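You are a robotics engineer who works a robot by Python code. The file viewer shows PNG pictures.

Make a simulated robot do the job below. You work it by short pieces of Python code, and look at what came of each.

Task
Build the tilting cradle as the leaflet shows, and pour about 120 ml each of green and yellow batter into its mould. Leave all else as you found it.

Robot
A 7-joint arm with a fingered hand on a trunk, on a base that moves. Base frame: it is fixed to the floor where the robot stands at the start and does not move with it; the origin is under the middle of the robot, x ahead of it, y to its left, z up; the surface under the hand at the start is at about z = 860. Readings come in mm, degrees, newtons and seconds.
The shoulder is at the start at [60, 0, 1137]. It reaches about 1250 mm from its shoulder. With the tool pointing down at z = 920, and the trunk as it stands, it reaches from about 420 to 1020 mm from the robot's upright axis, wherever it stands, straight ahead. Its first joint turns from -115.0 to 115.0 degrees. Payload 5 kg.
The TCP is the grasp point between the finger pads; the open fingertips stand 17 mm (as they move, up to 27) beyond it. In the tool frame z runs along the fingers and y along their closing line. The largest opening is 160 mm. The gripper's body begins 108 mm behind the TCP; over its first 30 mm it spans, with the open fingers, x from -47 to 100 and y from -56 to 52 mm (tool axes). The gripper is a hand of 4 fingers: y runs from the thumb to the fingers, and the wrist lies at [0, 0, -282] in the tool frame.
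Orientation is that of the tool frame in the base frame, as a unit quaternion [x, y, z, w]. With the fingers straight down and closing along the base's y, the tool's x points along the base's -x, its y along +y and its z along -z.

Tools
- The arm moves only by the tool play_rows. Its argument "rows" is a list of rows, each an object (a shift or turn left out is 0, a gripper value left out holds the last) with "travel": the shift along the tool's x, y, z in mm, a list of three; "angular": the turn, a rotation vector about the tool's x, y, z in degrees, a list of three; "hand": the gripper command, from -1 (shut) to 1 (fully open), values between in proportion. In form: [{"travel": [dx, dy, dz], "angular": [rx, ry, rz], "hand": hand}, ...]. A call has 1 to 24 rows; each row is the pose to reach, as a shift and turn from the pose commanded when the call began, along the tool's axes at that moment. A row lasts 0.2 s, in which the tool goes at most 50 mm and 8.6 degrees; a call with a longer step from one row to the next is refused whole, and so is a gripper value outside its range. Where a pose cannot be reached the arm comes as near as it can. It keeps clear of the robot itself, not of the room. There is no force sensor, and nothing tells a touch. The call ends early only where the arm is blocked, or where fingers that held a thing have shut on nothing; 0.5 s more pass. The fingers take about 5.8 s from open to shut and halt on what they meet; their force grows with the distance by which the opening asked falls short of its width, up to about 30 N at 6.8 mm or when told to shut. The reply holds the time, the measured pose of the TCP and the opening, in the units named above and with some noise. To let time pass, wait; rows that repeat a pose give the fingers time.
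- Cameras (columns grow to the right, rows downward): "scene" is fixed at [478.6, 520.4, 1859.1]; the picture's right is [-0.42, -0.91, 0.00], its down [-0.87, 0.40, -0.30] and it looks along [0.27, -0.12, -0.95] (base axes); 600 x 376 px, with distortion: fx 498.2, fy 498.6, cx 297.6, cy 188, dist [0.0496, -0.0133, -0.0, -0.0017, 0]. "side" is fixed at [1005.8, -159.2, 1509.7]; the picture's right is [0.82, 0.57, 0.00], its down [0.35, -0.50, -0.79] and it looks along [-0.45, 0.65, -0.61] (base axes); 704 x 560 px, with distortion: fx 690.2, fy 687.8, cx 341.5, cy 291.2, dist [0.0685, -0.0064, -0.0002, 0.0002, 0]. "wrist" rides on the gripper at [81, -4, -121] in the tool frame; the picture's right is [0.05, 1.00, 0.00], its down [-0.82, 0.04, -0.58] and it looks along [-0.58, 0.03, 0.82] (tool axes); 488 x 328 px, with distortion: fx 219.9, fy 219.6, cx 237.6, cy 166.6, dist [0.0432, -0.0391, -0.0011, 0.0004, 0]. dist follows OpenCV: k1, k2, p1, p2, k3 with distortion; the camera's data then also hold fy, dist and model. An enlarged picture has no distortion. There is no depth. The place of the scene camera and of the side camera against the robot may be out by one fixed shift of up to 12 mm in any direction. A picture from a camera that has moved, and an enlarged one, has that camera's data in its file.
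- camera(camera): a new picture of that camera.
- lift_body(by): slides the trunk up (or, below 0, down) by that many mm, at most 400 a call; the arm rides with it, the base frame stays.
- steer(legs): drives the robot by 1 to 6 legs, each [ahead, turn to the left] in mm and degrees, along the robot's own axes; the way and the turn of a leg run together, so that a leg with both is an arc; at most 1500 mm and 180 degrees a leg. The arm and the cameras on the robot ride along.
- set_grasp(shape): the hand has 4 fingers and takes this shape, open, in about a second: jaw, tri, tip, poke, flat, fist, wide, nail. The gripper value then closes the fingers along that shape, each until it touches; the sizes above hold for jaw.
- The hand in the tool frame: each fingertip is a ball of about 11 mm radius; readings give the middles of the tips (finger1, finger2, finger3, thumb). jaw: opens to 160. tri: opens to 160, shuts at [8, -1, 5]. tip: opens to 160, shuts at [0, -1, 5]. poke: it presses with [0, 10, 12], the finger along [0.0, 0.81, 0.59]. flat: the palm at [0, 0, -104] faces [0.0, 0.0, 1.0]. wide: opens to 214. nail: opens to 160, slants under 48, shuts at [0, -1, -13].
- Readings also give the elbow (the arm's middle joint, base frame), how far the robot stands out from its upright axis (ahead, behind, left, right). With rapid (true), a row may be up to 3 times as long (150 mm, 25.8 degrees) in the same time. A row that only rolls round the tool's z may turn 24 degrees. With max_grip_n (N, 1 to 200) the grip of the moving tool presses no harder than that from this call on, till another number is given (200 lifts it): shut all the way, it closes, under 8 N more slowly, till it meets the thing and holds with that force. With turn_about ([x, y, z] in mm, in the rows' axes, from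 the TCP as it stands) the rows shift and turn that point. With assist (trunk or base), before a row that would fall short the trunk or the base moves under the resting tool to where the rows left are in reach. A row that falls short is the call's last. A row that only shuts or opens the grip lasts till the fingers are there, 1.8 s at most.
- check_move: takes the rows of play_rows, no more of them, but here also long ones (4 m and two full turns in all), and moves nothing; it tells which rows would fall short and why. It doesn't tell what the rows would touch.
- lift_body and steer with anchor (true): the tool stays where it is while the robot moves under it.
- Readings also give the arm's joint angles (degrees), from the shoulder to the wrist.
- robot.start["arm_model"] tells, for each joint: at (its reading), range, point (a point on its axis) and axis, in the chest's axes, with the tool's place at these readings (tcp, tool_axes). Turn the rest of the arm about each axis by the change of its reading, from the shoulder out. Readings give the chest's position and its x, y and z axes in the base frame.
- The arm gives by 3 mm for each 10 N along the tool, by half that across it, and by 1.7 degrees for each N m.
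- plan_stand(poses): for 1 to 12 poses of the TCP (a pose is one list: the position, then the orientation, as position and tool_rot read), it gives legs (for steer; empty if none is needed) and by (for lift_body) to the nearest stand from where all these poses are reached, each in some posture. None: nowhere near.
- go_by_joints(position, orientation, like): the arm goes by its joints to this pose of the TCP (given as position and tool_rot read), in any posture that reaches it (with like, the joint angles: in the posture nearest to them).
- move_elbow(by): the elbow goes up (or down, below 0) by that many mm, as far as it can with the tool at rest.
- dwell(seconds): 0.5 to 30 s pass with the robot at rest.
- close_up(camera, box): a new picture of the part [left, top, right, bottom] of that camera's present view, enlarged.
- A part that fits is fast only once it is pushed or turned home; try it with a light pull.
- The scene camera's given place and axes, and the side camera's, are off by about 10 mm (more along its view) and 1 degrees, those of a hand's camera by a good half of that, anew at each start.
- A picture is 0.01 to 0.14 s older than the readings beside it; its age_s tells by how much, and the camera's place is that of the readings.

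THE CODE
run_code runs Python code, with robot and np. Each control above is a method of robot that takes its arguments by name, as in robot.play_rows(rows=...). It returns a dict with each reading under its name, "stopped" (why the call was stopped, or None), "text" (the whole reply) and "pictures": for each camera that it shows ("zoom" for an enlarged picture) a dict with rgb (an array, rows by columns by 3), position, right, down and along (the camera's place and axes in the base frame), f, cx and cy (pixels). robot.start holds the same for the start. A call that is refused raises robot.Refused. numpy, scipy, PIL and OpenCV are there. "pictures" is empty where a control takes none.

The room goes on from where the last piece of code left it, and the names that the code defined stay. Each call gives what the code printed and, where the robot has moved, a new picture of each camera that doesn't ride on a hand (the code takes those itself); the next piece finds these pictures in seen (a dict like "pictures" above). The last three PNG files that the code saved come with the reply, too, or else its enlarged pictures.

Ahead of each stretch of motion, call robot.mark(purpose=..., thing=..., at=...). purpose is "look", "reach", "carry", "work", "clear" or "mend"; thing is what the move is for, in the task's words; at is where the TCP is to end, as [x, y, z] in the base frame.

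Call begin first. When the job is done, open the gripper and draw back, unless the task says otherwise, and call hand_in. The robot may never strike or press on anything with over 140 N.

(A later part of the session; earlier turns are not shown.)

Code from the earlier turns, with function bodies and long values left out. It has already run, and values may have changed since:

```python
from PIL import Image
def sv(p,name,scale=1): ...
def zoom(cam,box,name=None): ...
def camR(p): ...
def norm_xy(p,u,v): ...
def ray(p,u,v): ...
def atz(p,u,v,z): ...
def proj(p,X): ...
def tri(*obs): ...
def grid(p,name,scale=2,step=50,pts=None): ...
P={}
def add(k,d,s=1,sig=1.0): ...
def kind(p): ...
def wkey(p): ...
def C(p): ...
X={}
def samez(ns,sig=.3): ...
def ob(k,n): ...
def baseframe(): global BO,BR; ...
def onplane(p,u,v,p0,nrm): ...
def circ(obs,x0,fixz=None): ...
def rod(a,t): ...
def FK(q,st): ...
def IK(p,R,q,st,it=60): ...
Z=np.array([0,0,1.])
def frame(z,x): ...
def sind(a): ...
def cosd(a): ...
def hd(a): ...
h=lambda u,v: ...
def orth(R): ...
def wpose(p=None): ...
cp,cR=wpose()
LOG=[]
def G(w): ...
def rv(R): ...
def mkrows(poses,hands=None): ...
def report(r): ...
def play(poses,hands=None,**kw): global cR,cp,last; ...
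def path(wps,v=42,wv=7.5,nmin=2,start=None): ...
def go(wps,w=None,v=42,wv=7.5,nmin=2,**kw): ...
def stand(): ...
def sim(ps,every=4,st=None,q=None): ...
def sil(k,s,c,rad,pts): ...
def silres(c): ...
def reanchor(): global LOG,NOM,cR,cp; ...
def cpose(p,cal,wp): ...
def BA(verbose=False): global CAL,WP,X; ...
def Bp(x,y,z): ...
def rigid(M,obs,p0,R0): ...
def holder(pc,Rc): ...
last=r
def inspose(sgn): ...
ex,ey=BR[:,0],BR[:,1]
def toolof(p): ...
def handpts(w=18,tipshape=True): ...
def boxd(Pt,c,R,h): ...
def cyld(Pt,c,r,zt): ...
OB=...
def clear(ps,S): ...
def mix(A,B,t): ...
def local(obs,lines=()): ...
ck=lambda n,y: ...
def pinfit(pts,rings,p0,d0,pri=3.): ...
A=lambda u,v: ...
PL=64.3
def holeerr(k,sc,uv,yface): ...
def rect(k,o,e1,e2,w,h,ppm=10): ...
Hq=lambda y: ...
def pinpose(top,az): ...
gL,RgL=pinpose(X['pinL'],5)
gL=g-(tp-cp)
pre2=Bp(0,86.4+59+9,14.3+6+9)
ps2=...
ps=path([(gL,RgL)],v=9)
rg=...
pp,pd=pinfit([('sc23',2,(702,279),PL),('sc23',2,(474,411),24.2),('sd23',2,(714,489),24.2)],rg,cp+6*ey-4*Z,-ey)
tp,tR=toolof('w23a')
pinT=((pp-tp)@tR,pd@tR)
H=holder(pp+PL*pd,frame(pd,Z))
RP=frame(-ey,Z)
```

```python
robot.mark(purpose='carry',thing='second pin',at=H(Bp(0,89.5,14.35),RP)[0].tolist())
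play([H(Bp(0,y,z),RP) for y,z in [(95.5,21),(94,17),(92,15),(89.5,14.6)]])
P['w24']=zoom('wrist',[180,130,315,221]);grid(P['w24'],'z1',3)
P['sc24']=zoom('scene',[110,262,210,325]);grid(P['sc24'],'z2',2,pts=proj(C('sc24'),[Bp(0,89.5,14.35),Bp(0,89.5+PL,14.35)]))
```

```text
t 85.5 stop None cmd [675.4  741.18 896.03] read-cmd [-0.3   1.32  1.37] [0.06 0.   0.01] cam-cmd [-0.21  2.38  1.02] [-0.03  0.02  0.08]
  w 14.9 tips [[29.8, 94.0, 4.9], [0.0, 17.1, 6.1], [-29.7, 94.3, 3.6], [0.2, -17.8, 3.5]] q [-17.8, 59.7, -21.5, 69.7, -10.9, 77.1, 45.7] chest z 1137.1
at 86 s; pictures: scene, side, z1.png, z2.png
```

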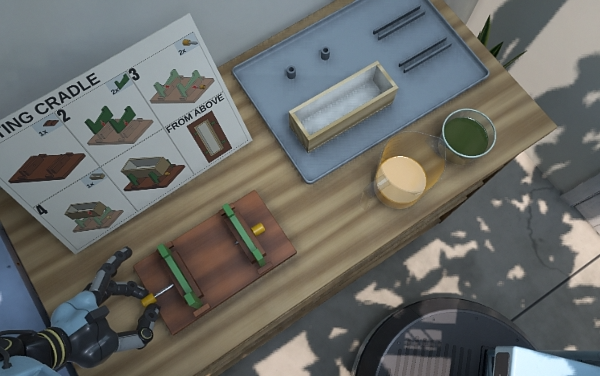

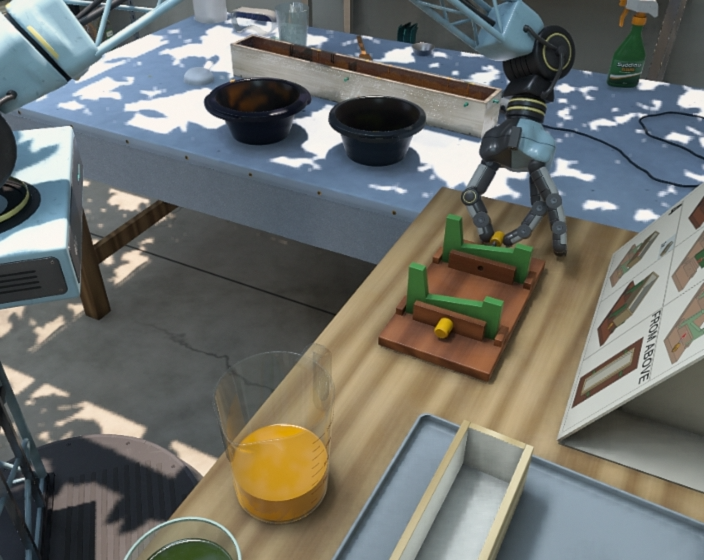

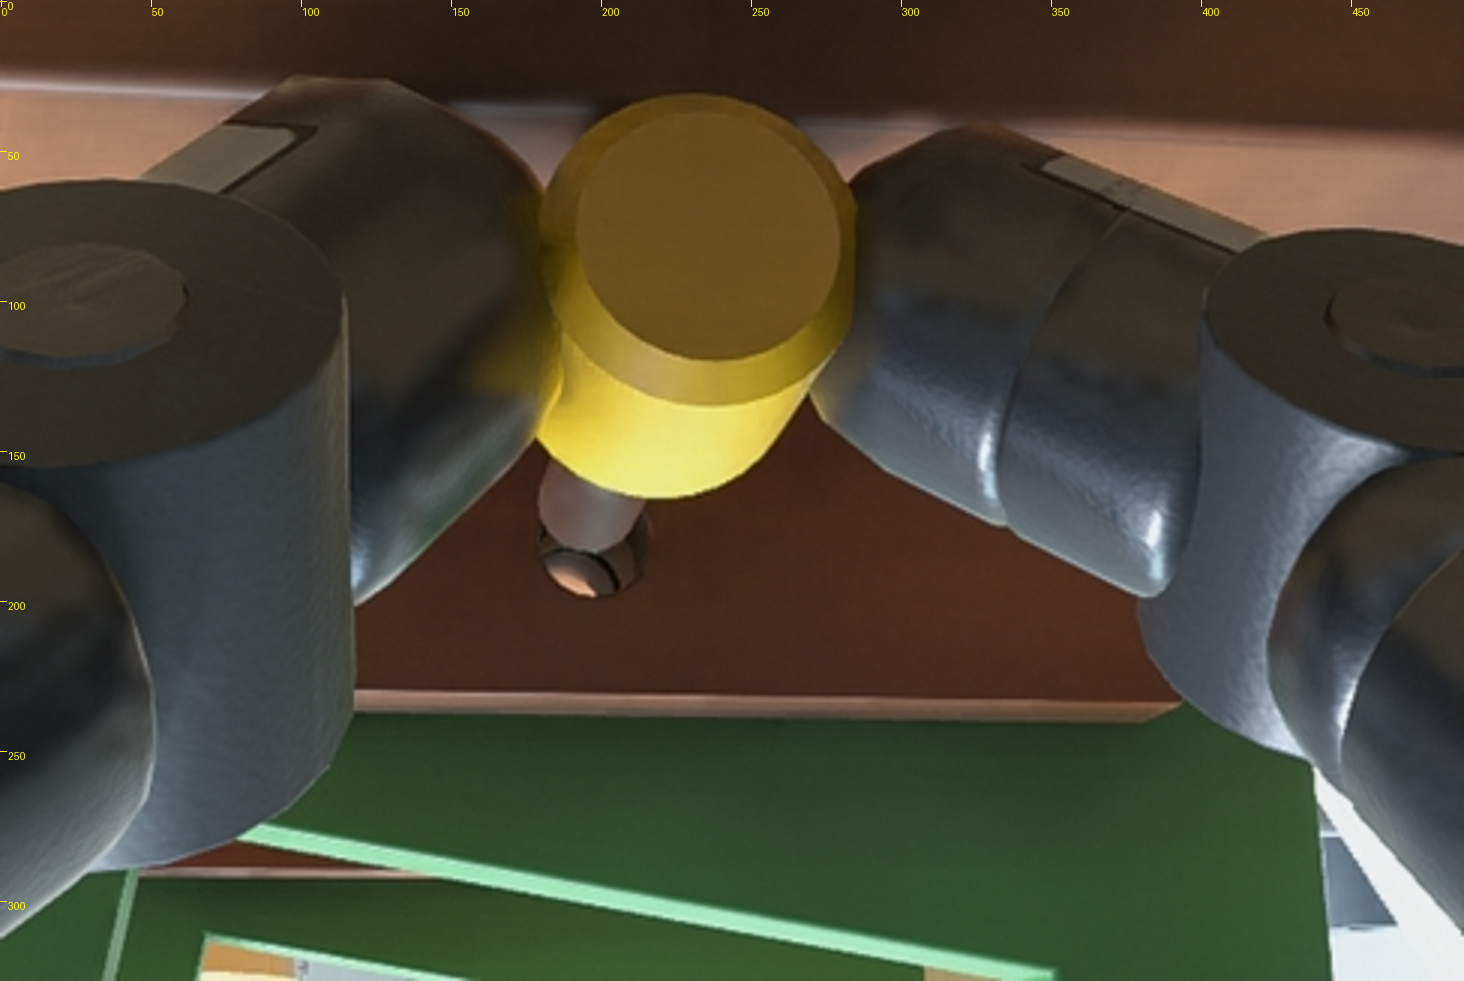

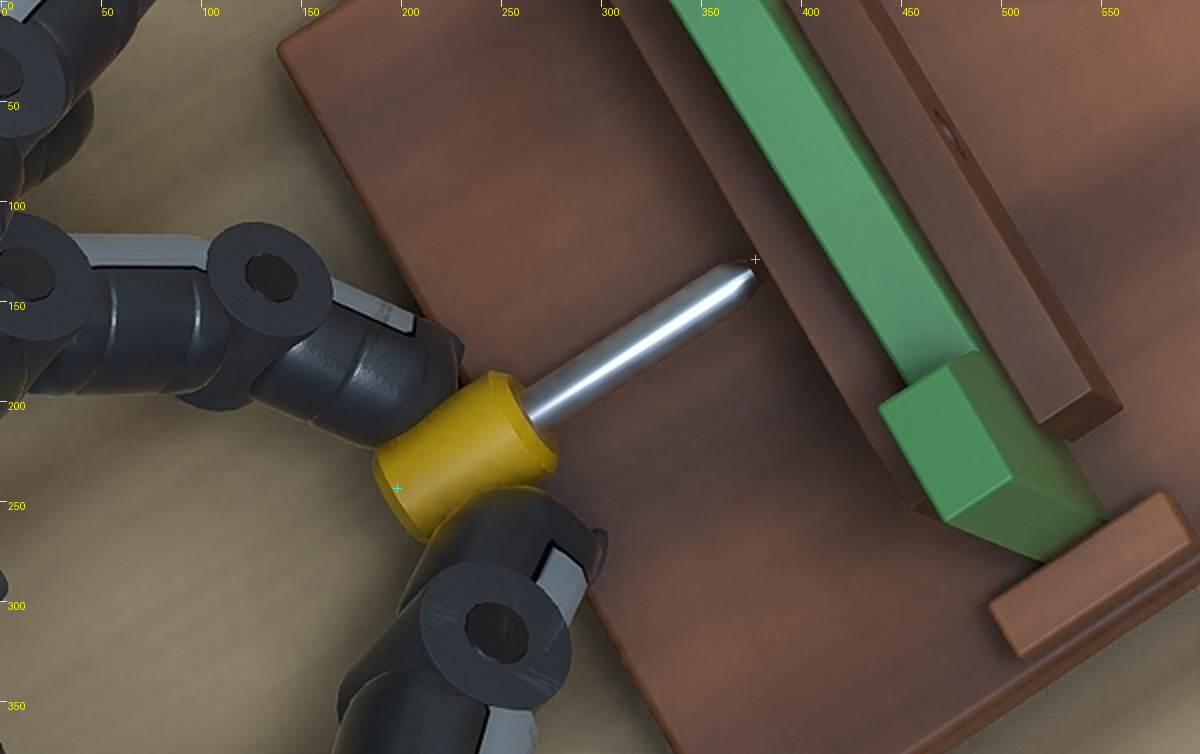

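```python
e=holeerr('w24',3,(595,543.5),86.3);print(e@BR)
assert np.linalg.norm(e)<2.6
e=e+.25*Z
robot.mark(purpose='work',thing='second pin',at=(H(Bp(0,46,14.35),RP)[0]+e).tolist())
play([H(Bp(0,y,14.35)+e,RP) for y in [88.5,86.5,84,81,78,75,72,68,64,60,56]]);LOG.pop()
P['sc25']=zoom('scene',[120,252,220,315]);grid(P['sc25'],'z2',2,pts=proj(C('sc25'),[Bp(0,56+PL,14.35),Bp(-49.8,53.6,27.5),Bp(49.8,53.6,27.5)]))
```

```text
[ 1.68 -0.    1.01]
t 88.1 stop None cmd [681.52 708.2  897.04] read-cmd [-1.02  0.2   0.06] [-0.03  0.07 -0.02] cam-cmd [-0.4   2.31  1.45] [-0.13  0.    0.14]
  w 14.9 tips [[29.8, 94.0, 4.9], [0.0, 17.1, 6.1], [-29.7, 94.3, 3.6], [-0.4, -17.5, 3.1]] q [-17.4, 57.3, -22.2, 75.3, -11.7, 73.5, 45.1] chest z 1137.1
at 88 s; pictures: scene, side, z2.png
```

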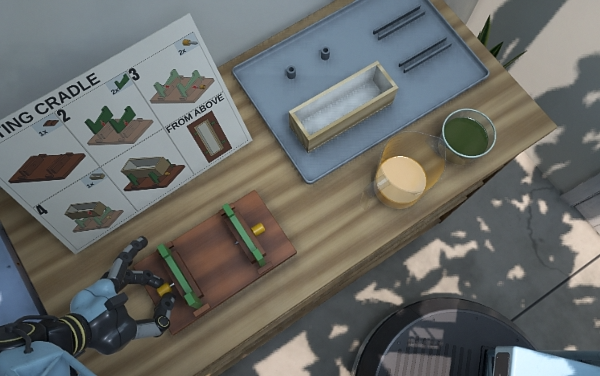

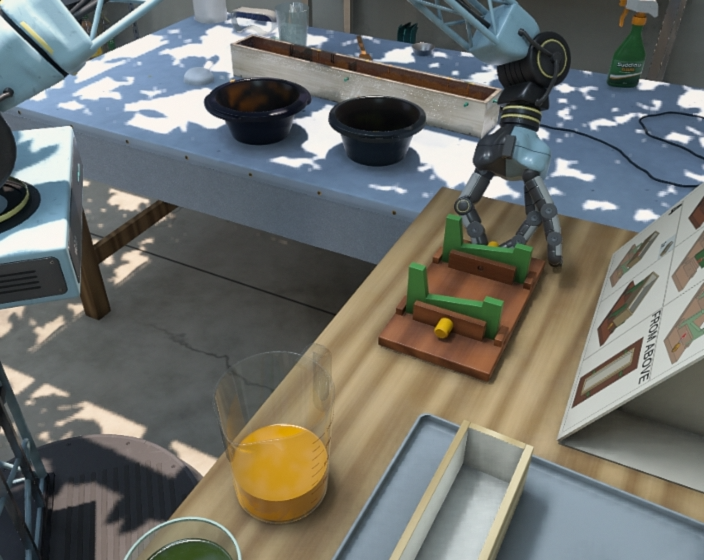

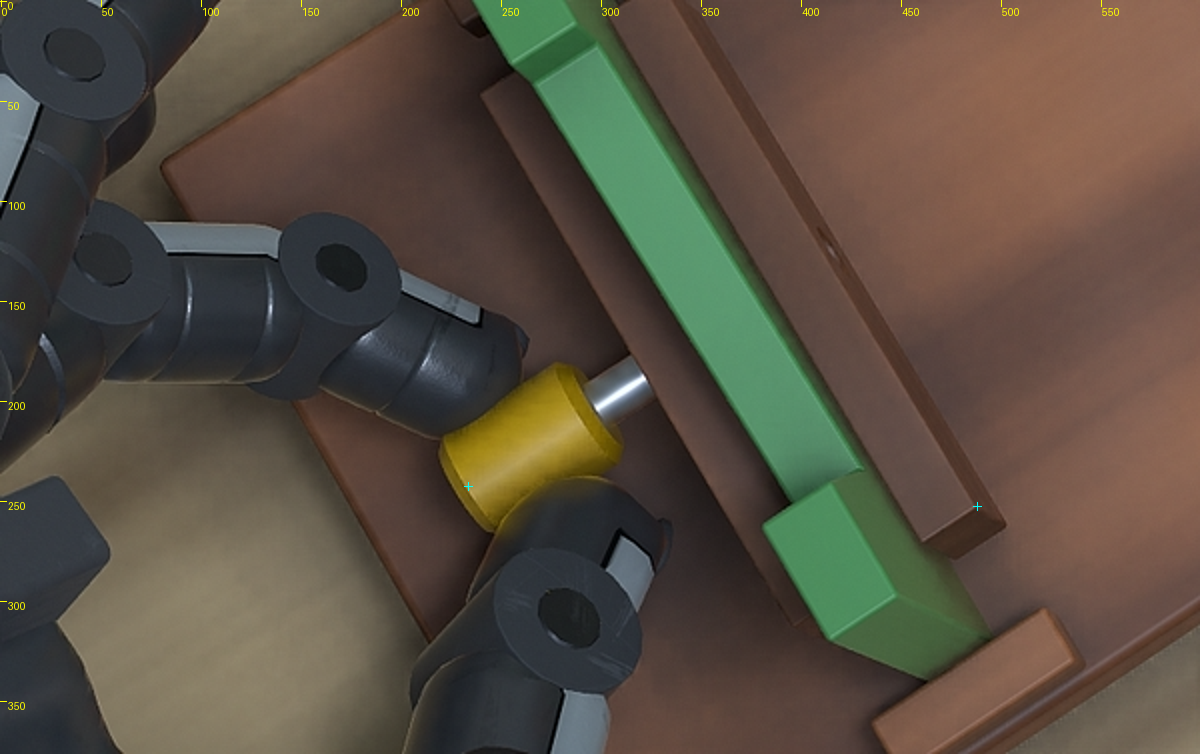

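```python
play([H(Bp(0,y,14.35)+e,RP) for y in [52.5,49.5,47,45,43.5]]);LOG.pop()
P['sc26']=zoom('scene',[120,252,220,315]);grid(P['sc26'],'z2',2,pts=proj(C('sc25'),[Bp(0,46.2+PL,14.35),Bp(0,46.2,14.35),Bp(-49.8,53.6,27.5)]))
P['sc_m2']=zoom('scene',[280,55,405,155]);grid(P['sc_m2'],'z1',2)
P['sd_m2']=zoom('side',[400,412,550,532]);grid(P['sd_m2'],'z3',2)
```

```text
t 89.1 stop None cmd [683.18 695.82 897.04] read-cmd [-0.18  3.68  2.36] [ 0.12  0.09 -0.01] cam-cmd [-1.22  5.54  0.52] [0.09 0.04 0.08]
  w 15.0 tips [[29.8, 94.0, 4.9], [0.0, 17.1, 6.1], [-29.7, 94.3, 3.6], [-0.4, -17.5, 3.1]] q [-17.3, 56.5, -22.4, 77.0, -11.8, 72.4, 45.0] chest z 1137.0
at 89 s; pictures: scene, side, z2.png, z1.png, z3.png
```

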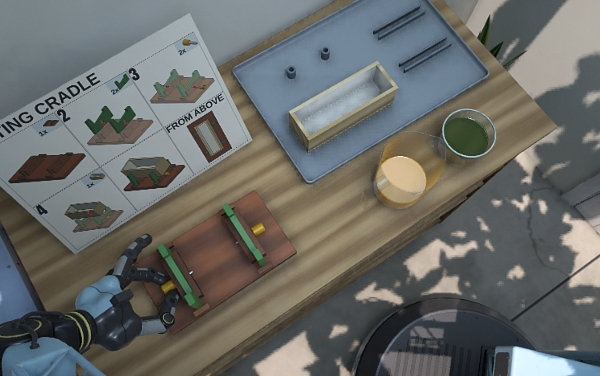

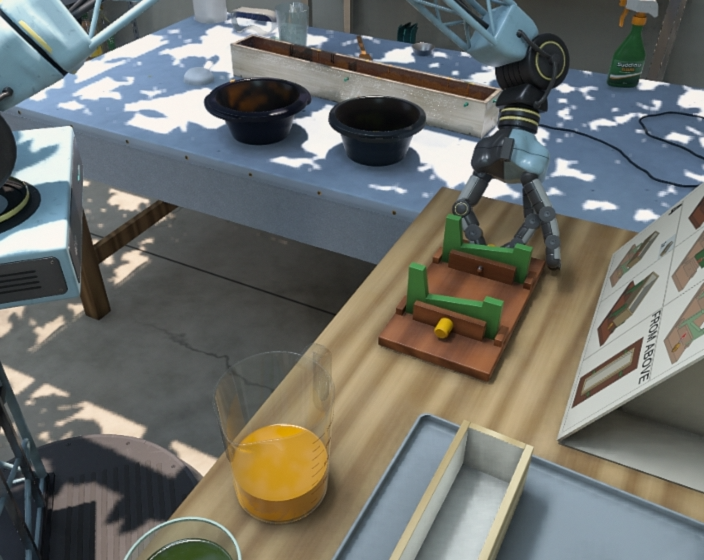

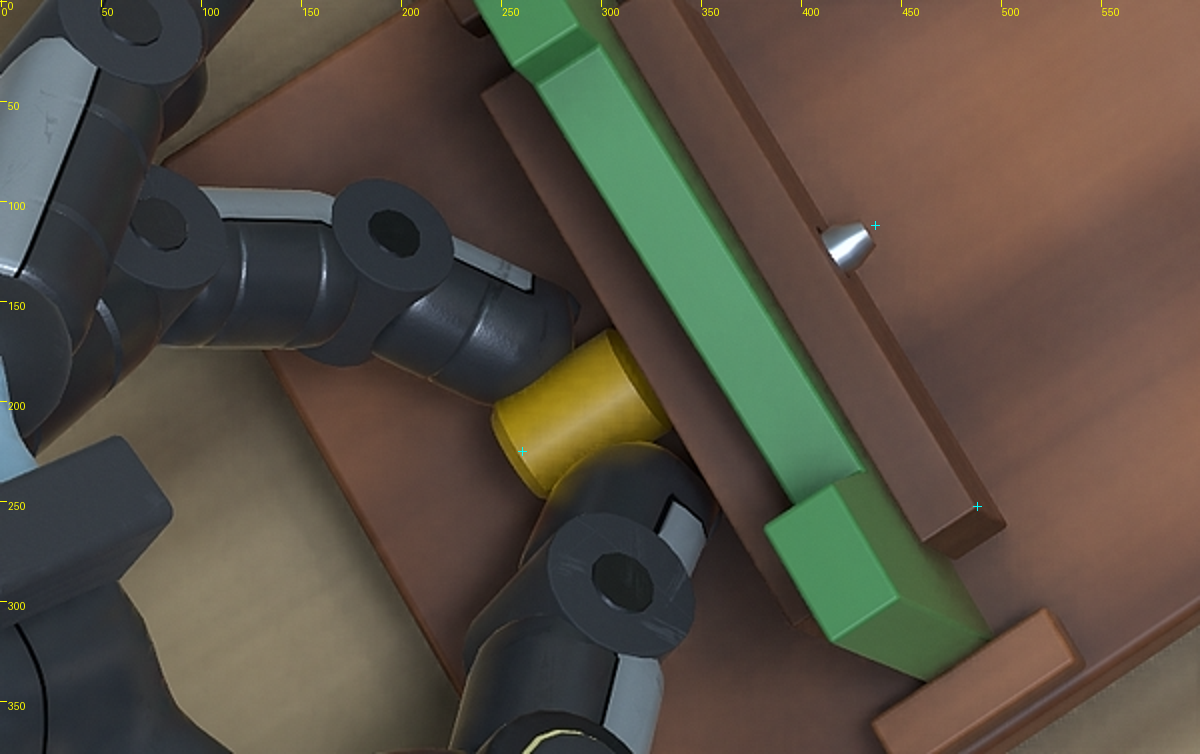

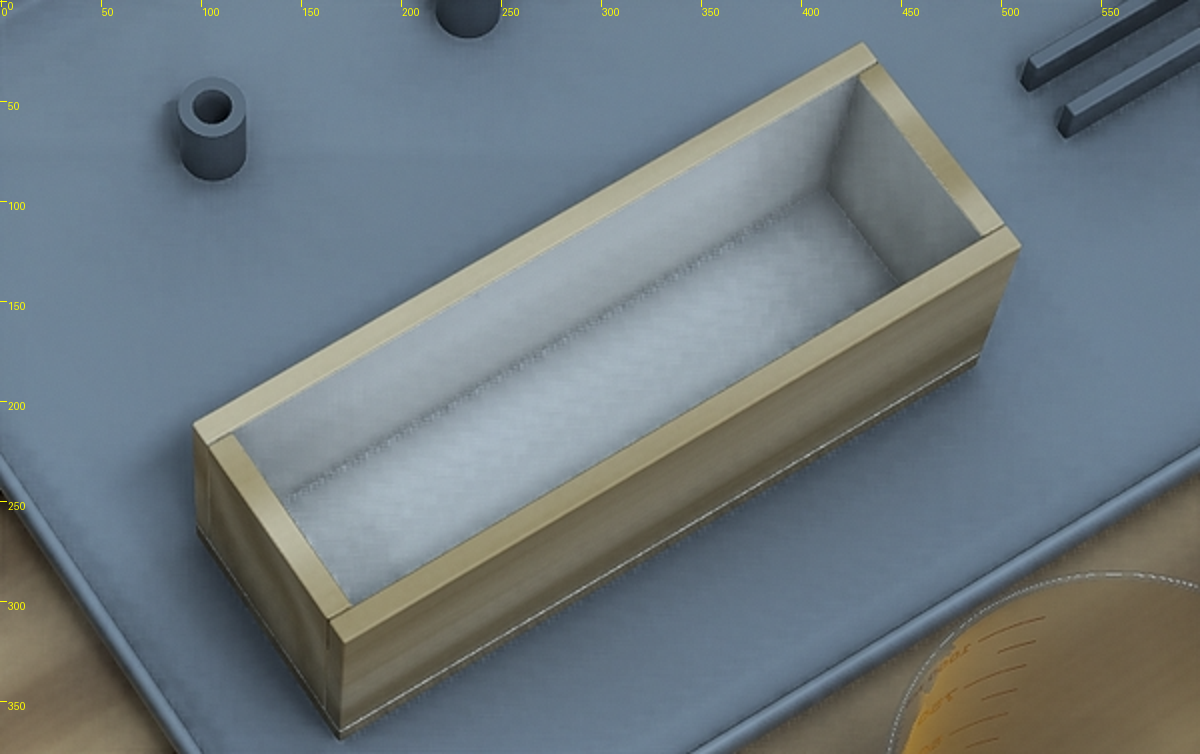

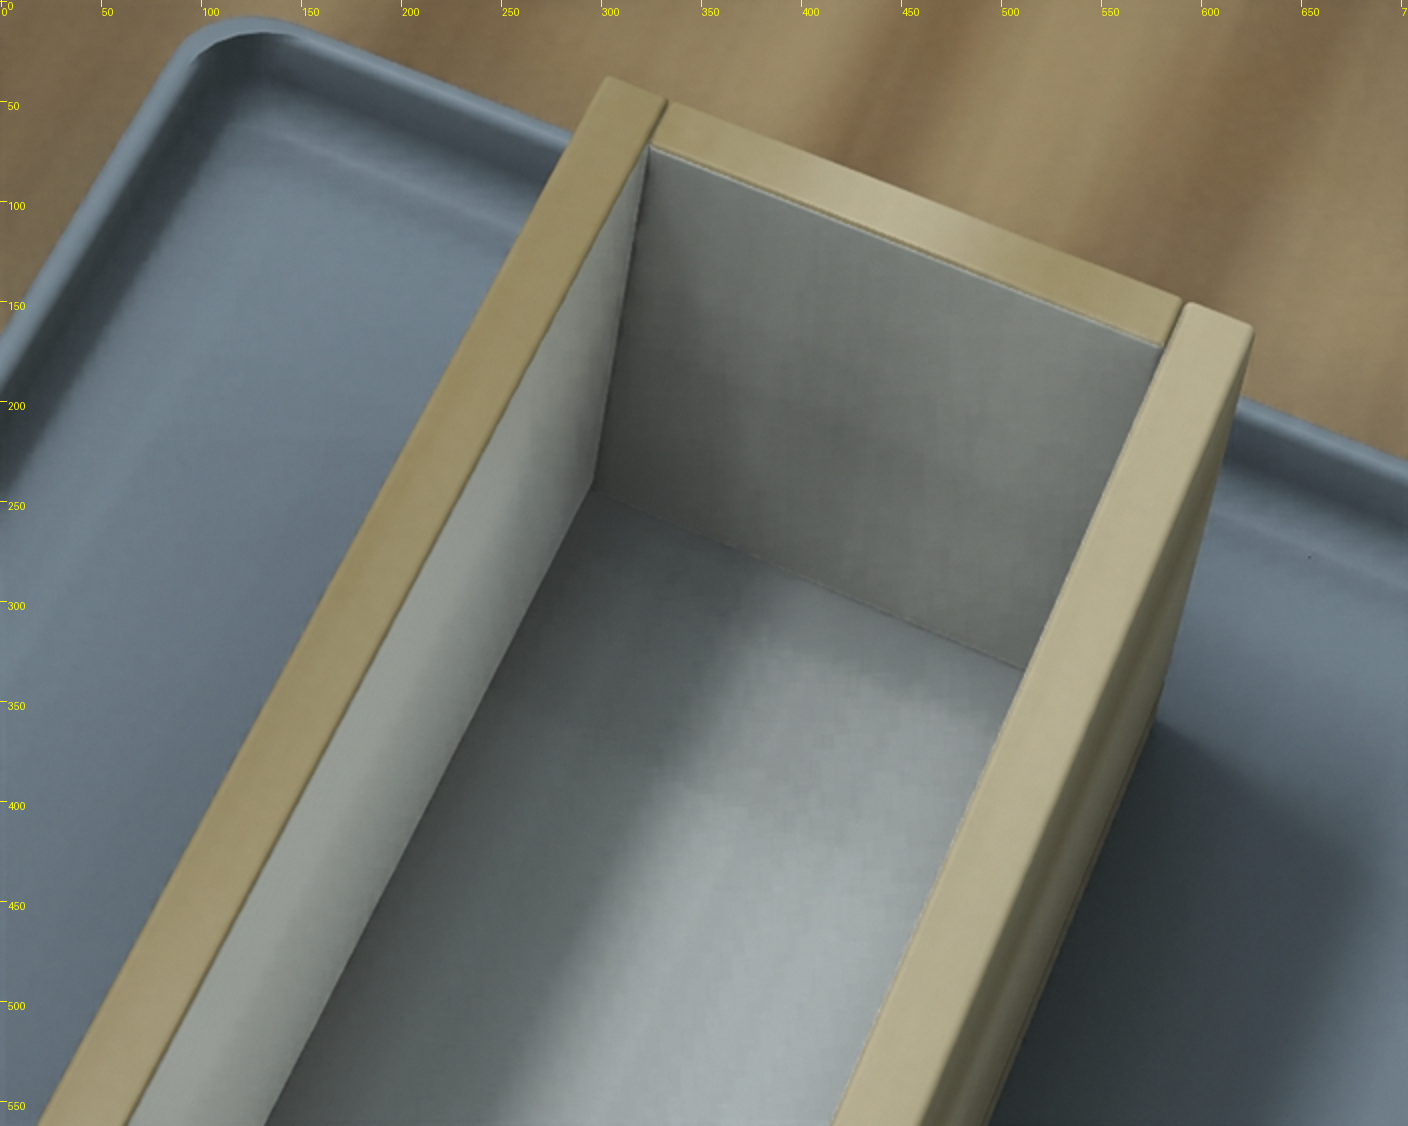

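```python
Image.fromarray((255*(rect('sc26',Bp(-25,115,14.35),-ey,ex,80,45,14)/255.)**.65).astype(np.uint8)).save('z1.png')
MO=np.mean([X[n] for n in ['mNL','mFL','mFR','mNR']],0);d=X['mNL']+X['mFL']-X['mFR']-X['mNR'];myaw=np.degrees(np.arctan2(-d[0],d[1]));MR=rod(Z,np.radians(myaw));print(MO,myaw)
for n in ['mNL','mFL','mFR','mNR','mNLb']: print(n,(X[n]-MO)@MR)
for k,L_ in [('sc_m2',[(191,423),(863,41),(1022,245),(343,643),(236,434),(858,74),(981,237),(354,605)]),('sd_m2',[(607,75),(1255,327),(650,149),(1161,348),(128,1124),(832,1124)])]:
    for uv in L_: print(k,uv,(atz(C(k),*h(*uv),MO[2])-MO)@MR)
print((onplane(C('sd_m2'),*h(592,488),MO+MR@[0,101.7,0],MR[:,1])-MO)@MR,(onplane(C('sd_m2'),*h(1025,669),MO+MR@[0,101.7,0],MR[:,1])-MO)@MR,(onplane(C('sc_m2'),*h(825,186),MO+MR@[29.5,0,0],MR[:,0])-MO)@MR)
```

```text
[870.39 227.02 934.12] 6.317533185398445
mNL [-37.38 109.46  -0.01]
mFL [ 37.38 109.57  -0.  ]
mFR [  37.45 -109.71    0.01]
mNR [ -37.45 -109.32   -0.  ]
mNLb [-37.65 109.36 -68.38]
sc_m2 (191, 423) [ 38.19 109.89  -0.  ]
sc_m2 (863, 41) [  37.67 -109.9     0.  ]
sc_m2 (1022, 245) [ -37.63 -109.83    0.  ]
sc_m2 (343, 643) [-37.47 110.03   0.  ]
sc_m2 (236, 434) [ 28.96 101.43   0.  ]
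sc_m2 (858, 74) [  29.85 -102.71    0.  ]
sc_m2 (981, 237) [ -29.66 -101.82    0.  ]
sc_m2 (354, 605) [-29.88 101.7    0.  ]
sd_m2 (607, 75) [-37.87 109.63   0.  ]
sd_m2 (1255, 327) [ 37.47 109.48   0.  ]
sd_m2 (650, 149) [-29.68 101.62   0.  ]
sd_m2 (1161, 348) [ 29.31 101.71   0.  ]
sd_m2 (128, 1124) [-30.53 -39.95   0.  ]
sd_m2 (832, 1124) [29.81 -6.89  0.  ]
[-29.9  101.7  -60.36] [ 23.12 101.7  -60.71] [  29.5  -101.43  -58.83]
at 89 s; pictures: z1.png
```

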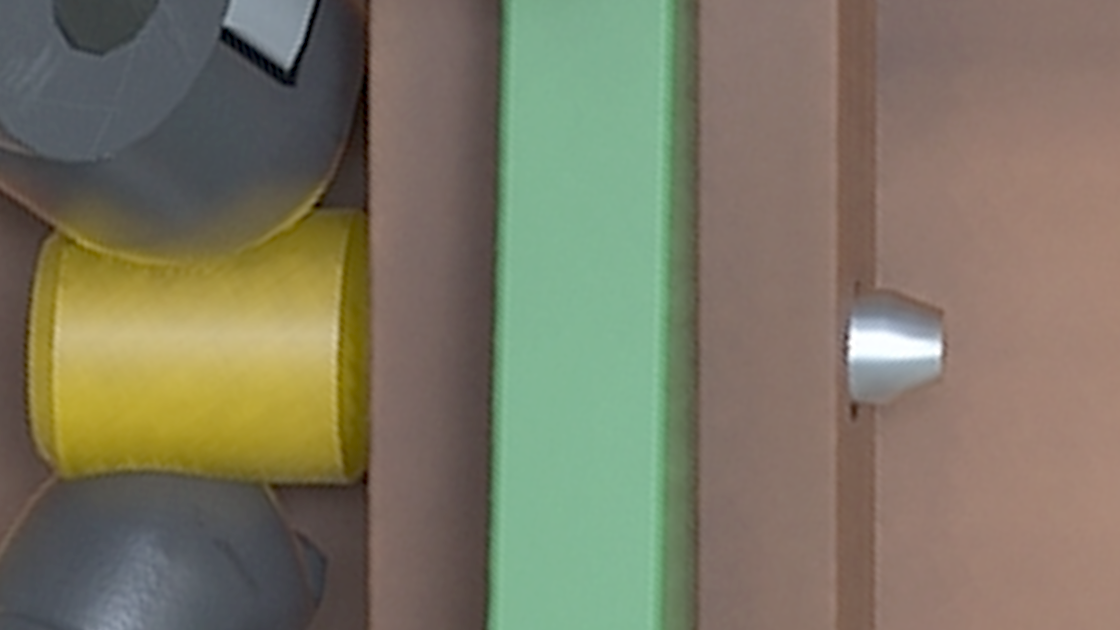

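```python
Hq=lambda y:H(Bp(0,y,14.2)+e,RP)
play([Hq(45.5),Hq(45.5),Hq(50.3),Hq(50.3)],[G(25),G(25),G(25),-1],max_grip_n=22);LOG.pop()
P['sc27']=zoom('scene',[120,252,220,315])
play([Hq(y) for y in [48.5,47,46.0]]);LOG.pop()
P['sc28']=zoom('scene',[120,252,220,315])
Image.fromarray((255*(np.vstack([rect(k,Bp(-25,115,14.35),-ey,ex,80,45,14) for k in ('sc27','sc28')])/255.)**.65).astype(np.uint8)).save('z1.png')
```

```text
t 90.4 stop None cmd [682.28 702.55 896.89] read-cmd [0.52 0.75 0.91] [-0.1  -0.01  0.  ] cam-cmd [0.44 1.37 2.13] [-0.15  0.04  0.02]
  w 16.6 tips [[30.4, 108.8, -3.1], [0.0, 17.1, 6.1], [-29.7, 109.0, -3.5], [-0.4, -17.5, 3.1]] q [-17.3, 56.9, -22.4, 76.3, -11.9, 72.9, 45.0] chest z 1137.0
t 91.5 stop None cmd [682.85 698.29 896.89] read-cmd [-0.85  1.61 -0.09] [0.05 0.06 0.16] cam-cmd [-1.45  2.64  1.  ] [-0.01  0.04  0.01]
  w 16.0 tips [[30.4, 94.8, 5.3], [0.0, 17.1, 6.1], [-30.0, 95.1, 4.4], [0.5, -17.3, 2.9]] q [-17.3, 56.7, -22.5, 76.9, -11.9, 72.5, 45.0] chest z 1137.1
at 91 s; pictures: scene, side, z1.png
```

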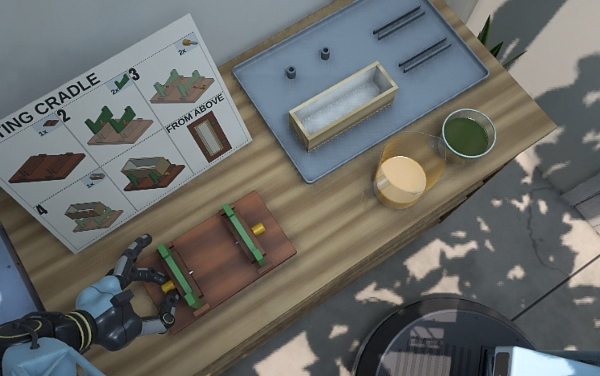

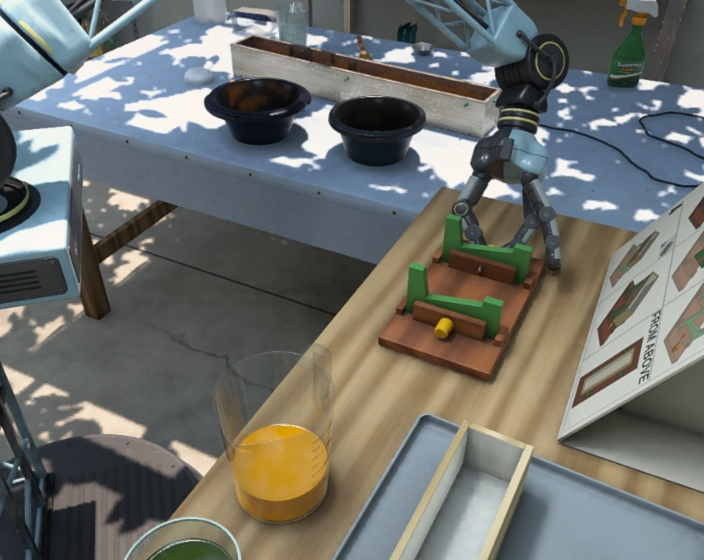

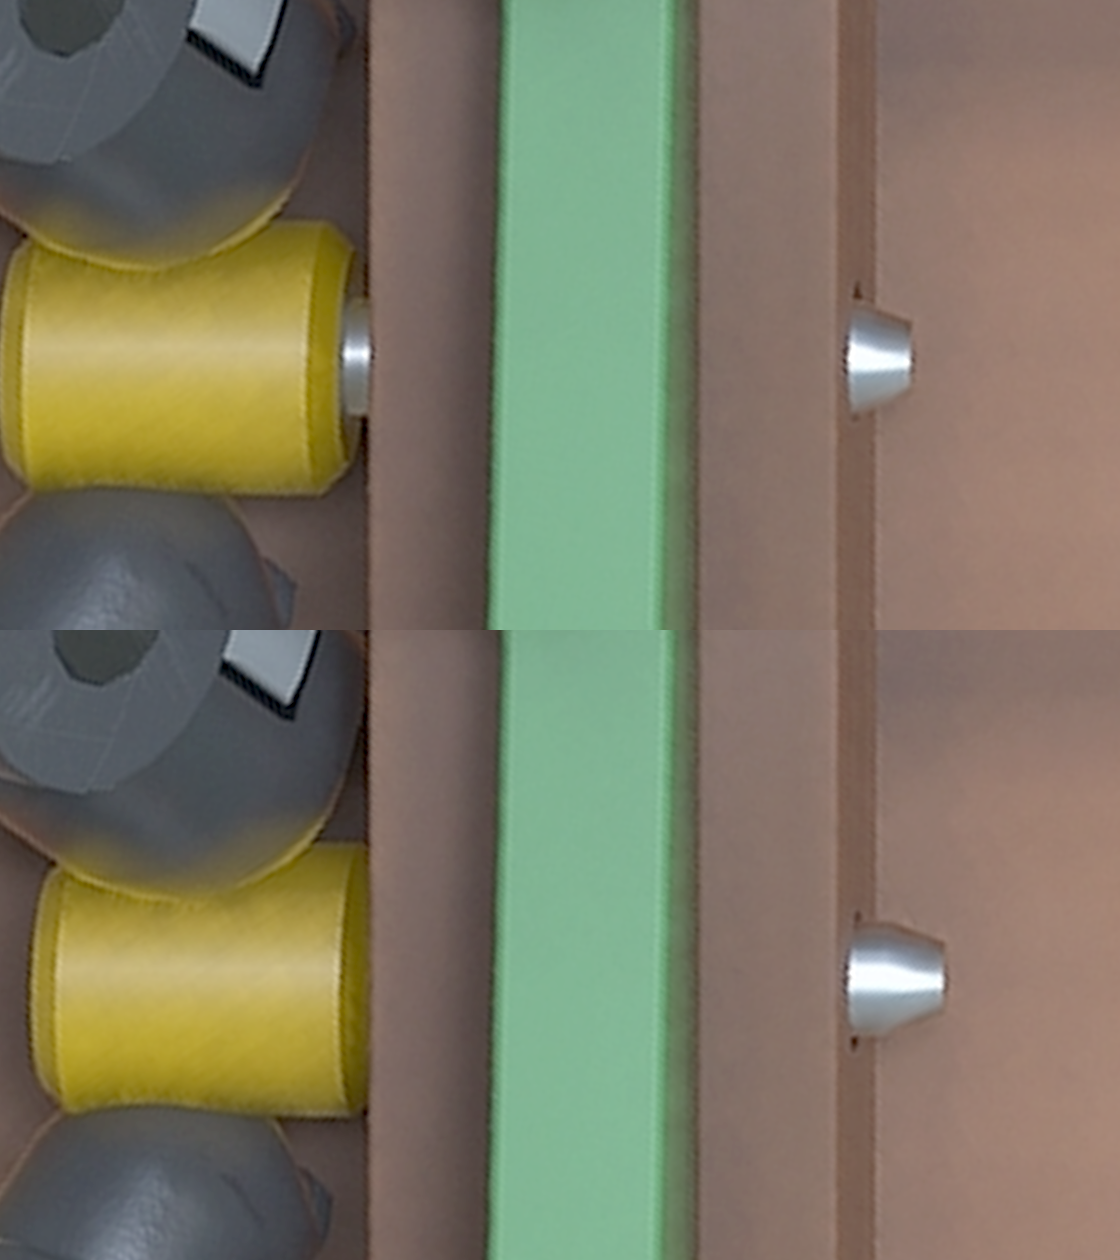

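```python
play([(cp,cR)],[G(26)]);LOG.pop()
assert last['gripper_width']>22
play([Hq(49.3),Hq(49.3)],[None,-1],max_grip_n=22);LOG.pop()
P['sc27']=zoom('scene',[120,252,220,315])
play([Hq(y) for y in [47.6,46.2]]);LOG.pop()
P['sc28']=zoom('scene',[120,252,220,315])
Image.fromarray((255*(np.vstack([rect(k,Bp(-25,115,14.35),-ey,ex,80,45,14) for k in ('sc27','sc28')])/255.)**.65).astype(np.uint8)).save('z1.png')
```

```text
t 92.9 stop None cmd [682.85 698.29 896.89] read-cmd [0.85 1.01 0.21] [ 0.09 -0.02 -0.07] cam-cmd [ 0.05  2.89 -0.03] [-0.04  0.04 -0.03]
  w 25.9 tips [[30.4, 94.8, 5.3], [-0.1, 23.4, 6.3], [-30.0, 95.1, 4.4], [-0.2, -21.1, 1.6]] q [-17.3, 56.7, -22.5, 76.8, -11.9, 72.5, 45.1] chest z 1137.1
t 94.6 stop None cmd [682.41 701.56 896.89] read-cmd [-0.01 -0.76  1.11] [-0.04  0.22 -0.07] cam-cmd [-0.82  0.57  0.76] [-0.22  0.22  0.11]
  w 13.6 tips [[30.1, 109.7, -3.6], [-0.5, 16.7, 6.1], [-30.3, 109.7, -3.9], [-0.5, -19.4, 3.6]] q [-17.3, 56.8, -22.4, 76.5, -11.9, 72.9, 44.9] chest z 1137.0
t 95.2 stop None cmd [682.82 698.49 896.89] read-cmd [-0.62  1.81  1.01] [ 0.04  0.16 -0.04] cam-cmd [0.15 2.89 2.21] [-0.14  0.17  0.09]
  w 13.9 tips [[30.0, 97.1, 4.6], [0.3, 17.1, 5.9], [-29.5, 95.2, 3.6], [-0.4, -17.6, 3.0]] q [-17.3, 56.7, -22.4, 76.8, -11.9, 72.6, 44.9] chest z 1137.0
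at 95 s; pictures: scene, side, z1.png
```

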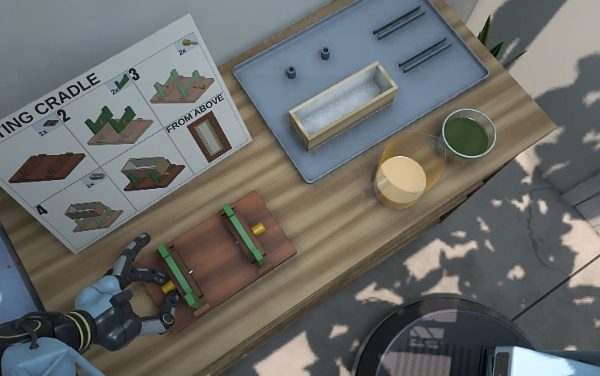

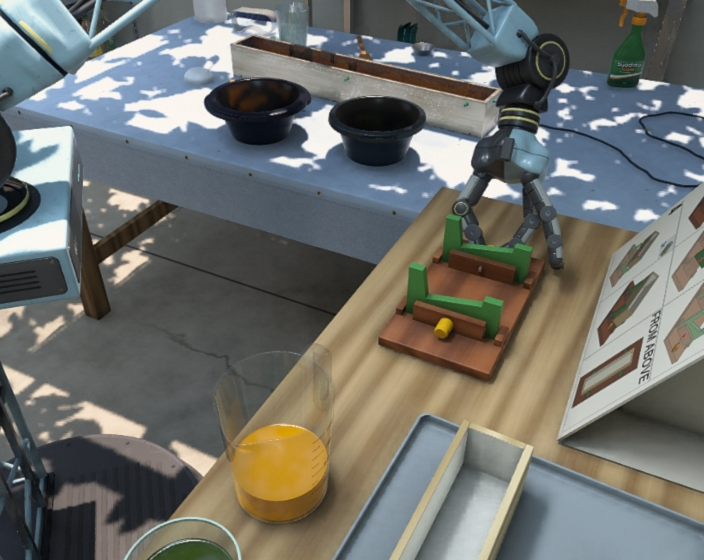

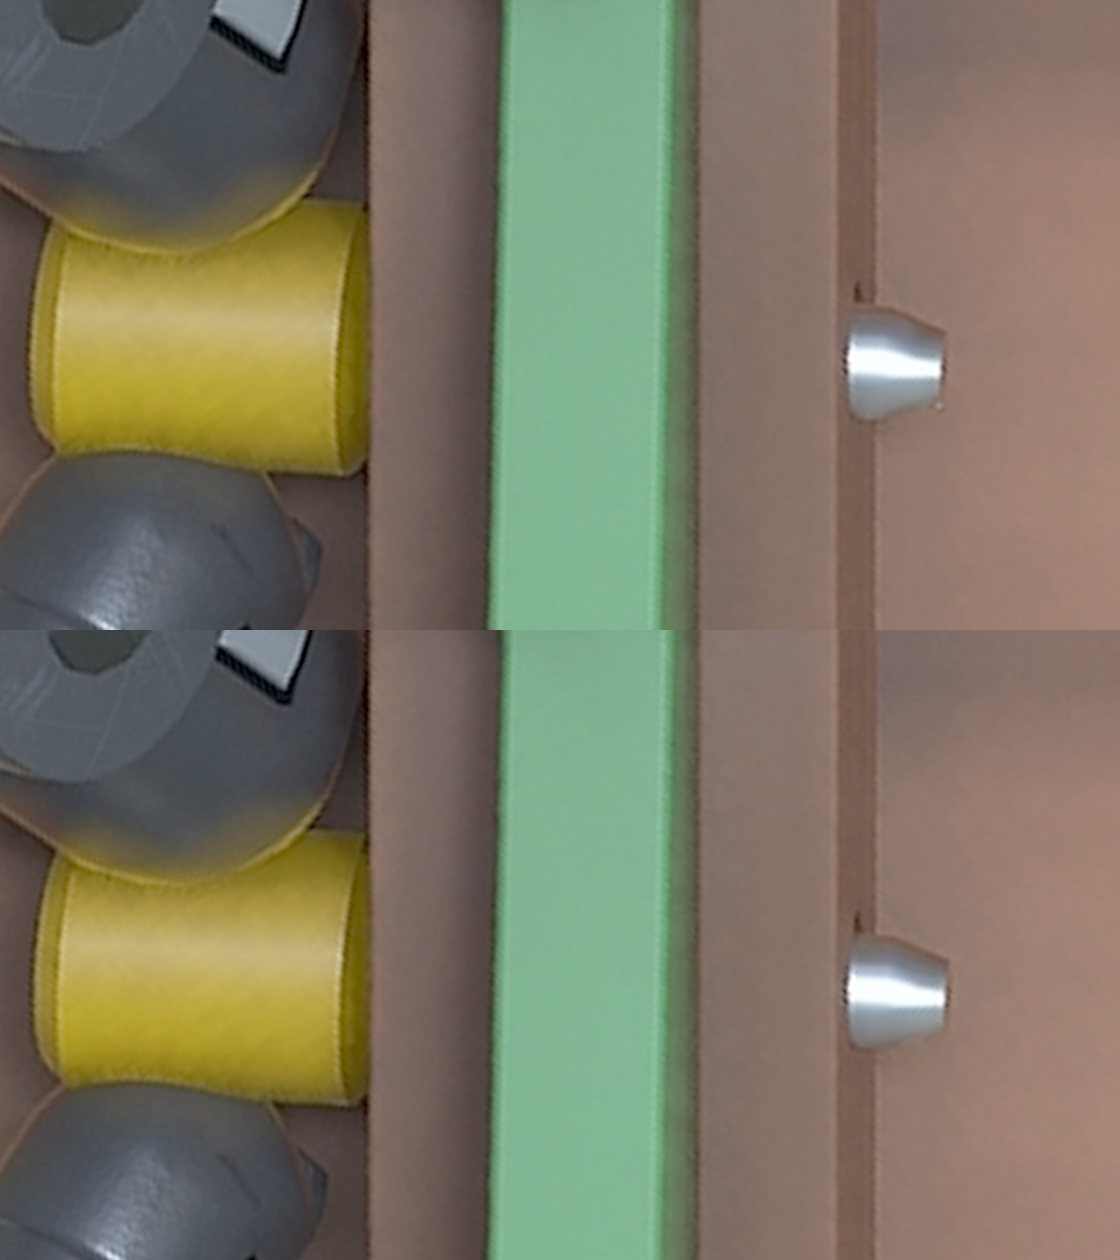

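```python
TM=rod([1,0,0],np.radians(-1.1));RgM=frame(-Z,MR[:,1])@TM;gM=MO-24*Z
p0=cp.copy();R0_=cR.copy()
up=(p0+[20,-25,125],mix(R0_,RgM,.45))
ps=path([(p0+8*ey+25*Z,R0_),(p0+8*ey+75*Z,mix(R0_,RgM,.15)),up],v=36);clear(ps,handpts(36));clear([up],handpts(160,False))
robot.mark(purpose='clear',thing='second pin',at=up[0].tolist())
play([(cp,cR)]+ps,[G(36)]*(len(ps)+1))
r=robot.set_grasp(shape='jaw');last=r;print(r['gripper_width'],r['fingertips'])
ps=path([([790,450,1025],RgM),(gM+[-6,25,90],RgM),(gM+[0,0,55],RgM),(gM,RgM)],v=45);print(len(ps));clear(ps[:-5],handpts(150,False));clear(ps[-5:],handpts(100,False))
print(robot.check_move(rows=mkrows(ps))['text'])
P['sc29']=zoom('scene',[120,252,220,315]);grid(P['sc29'],'z1',2)
```

```text
leaf (45, 0, [30.0, 120.0, -4.0])
   table (24, 0, [30.0, 120.0, -4.0])
   ch2 (14, 0, [0.0, -31.0, 4.0])
   ch2 (43, 0, [0.0, -93.0, 4.0])
t 98.1 stop None cmd [ 702.82  673.49 1021.89] read-cmd [-1.32  1.31  1.01] [ 0.16 -0.09  0.13] cam-cmd [-1.43  1.69  0.84] [0.05 0.07 0.2 ]
  w 36.1 tips [[30.6, 122.3, -11.6], [-0.4, 27.4, 5.7], [-29.8, 125.1, -15.9], [-0.3, -30.6, 4.5]] q [-10.9, 40.1, -20.6, 84.3, -5.5, 67.7, 37.3] chest z 1137.0
159.8 [[29.8, 91.2, 6.5], [0.6, 88.5, 6.6], [-30.0, 90.5, 6.4], [0.2, -91.3, 4.5]]
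15
   jug (60, 9, [0.0, -88.0, 4.0])
   handle (67, 8, [0.0, -88.0, 4.0])
   mould (69, 9, [-30.0, 86.0, 6.0])
   leaf (44, 7, [30.0, 86.0, 6.0])
   ch1 (46, 3, [0.0, -88.0, 4.0])
   ch2 (43, 0, [0.0, -88.0, 4.0])
   jug (49, 2, [0.0, -73.0, -39.0])
   mould (9, 3, [0.0, -63.0, 4.0])
   table (28, 4, [0.0, -63.0, 4.0])
every row is in reach
fingertips at the last pose, as now bent (base frame): [[957.0, 267.0, 906.0], [958.0, 237.0, 905.0], [964.0, 207.0, 906.0], [780.0, 217.0, 903.0]]
at 99 s; pictures: scene, side, z1.png
```

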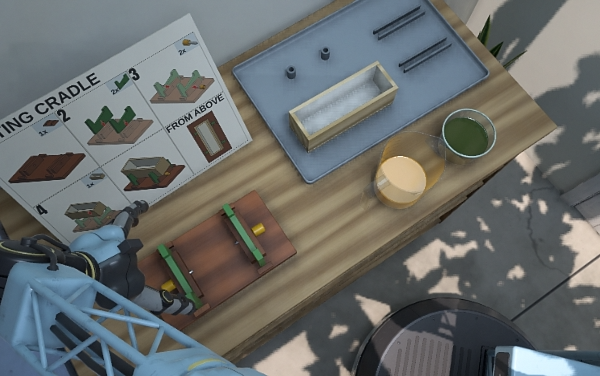

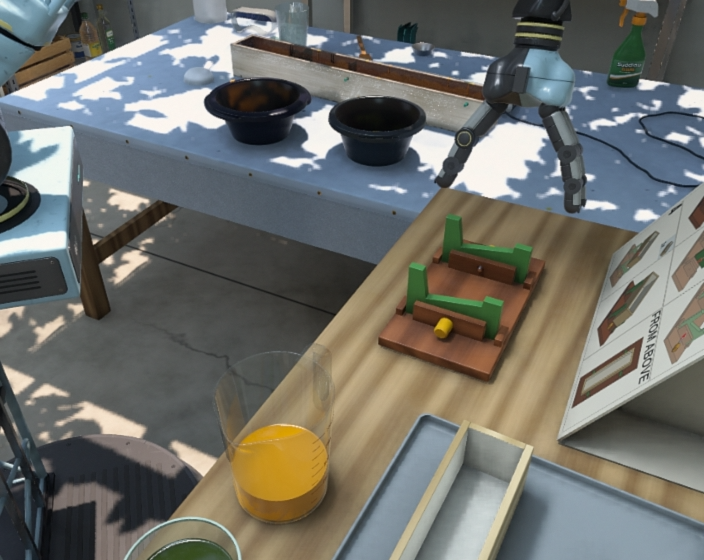

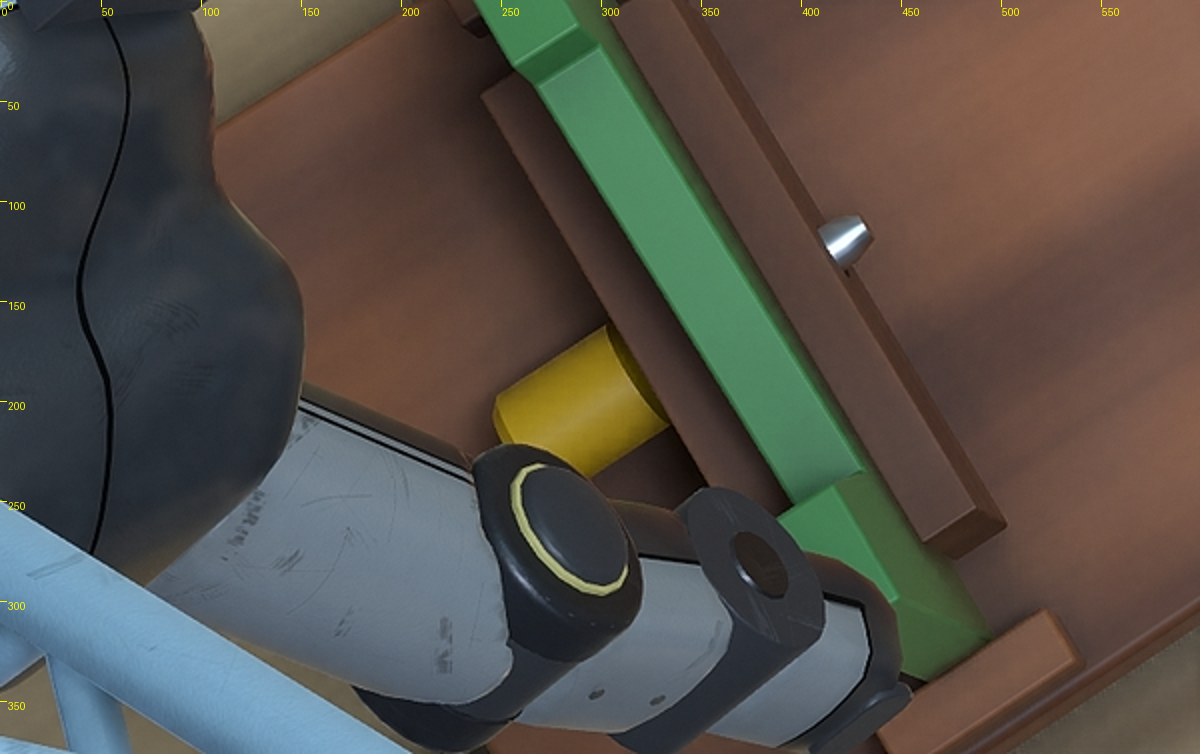

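```python
robot.mark(purpose='reach',thing='mould',at=gM.tolist())
play(ps+[ps[-1]],[G(98)]*len(ps)+[-1],max_grip_n=18)
P['w30']=robot.camera(camera='wrist')['pictures']['wrist'];grid(P['w30'],'z1',2,pts=proj(C('w30'),[X[n] for n in ['mFL','mFR','mNL','mNR']]))
```

```text
t 104.5 stop None cmd [870.39 227.02 910.12] read-cmd [-0.79 -0.92  1.38] [-0.08  0.28  0.01] cam-cmd [-1.92  0.73  0.54] [-0.06  0.07 -0.03]
  w 70.5 tips [[30.0, 43.7, 6.8], [-0.1, 43.0, 5.7], [-29.7, 43.7, 5.4], [0.3, -49.9, 4.1]] q [38.2, 39.8, -15.0, 97.9, 14.0, 43.2, -15.7] chest z 1137.0
at 105 s; pictures: scene, side, z1.png
```

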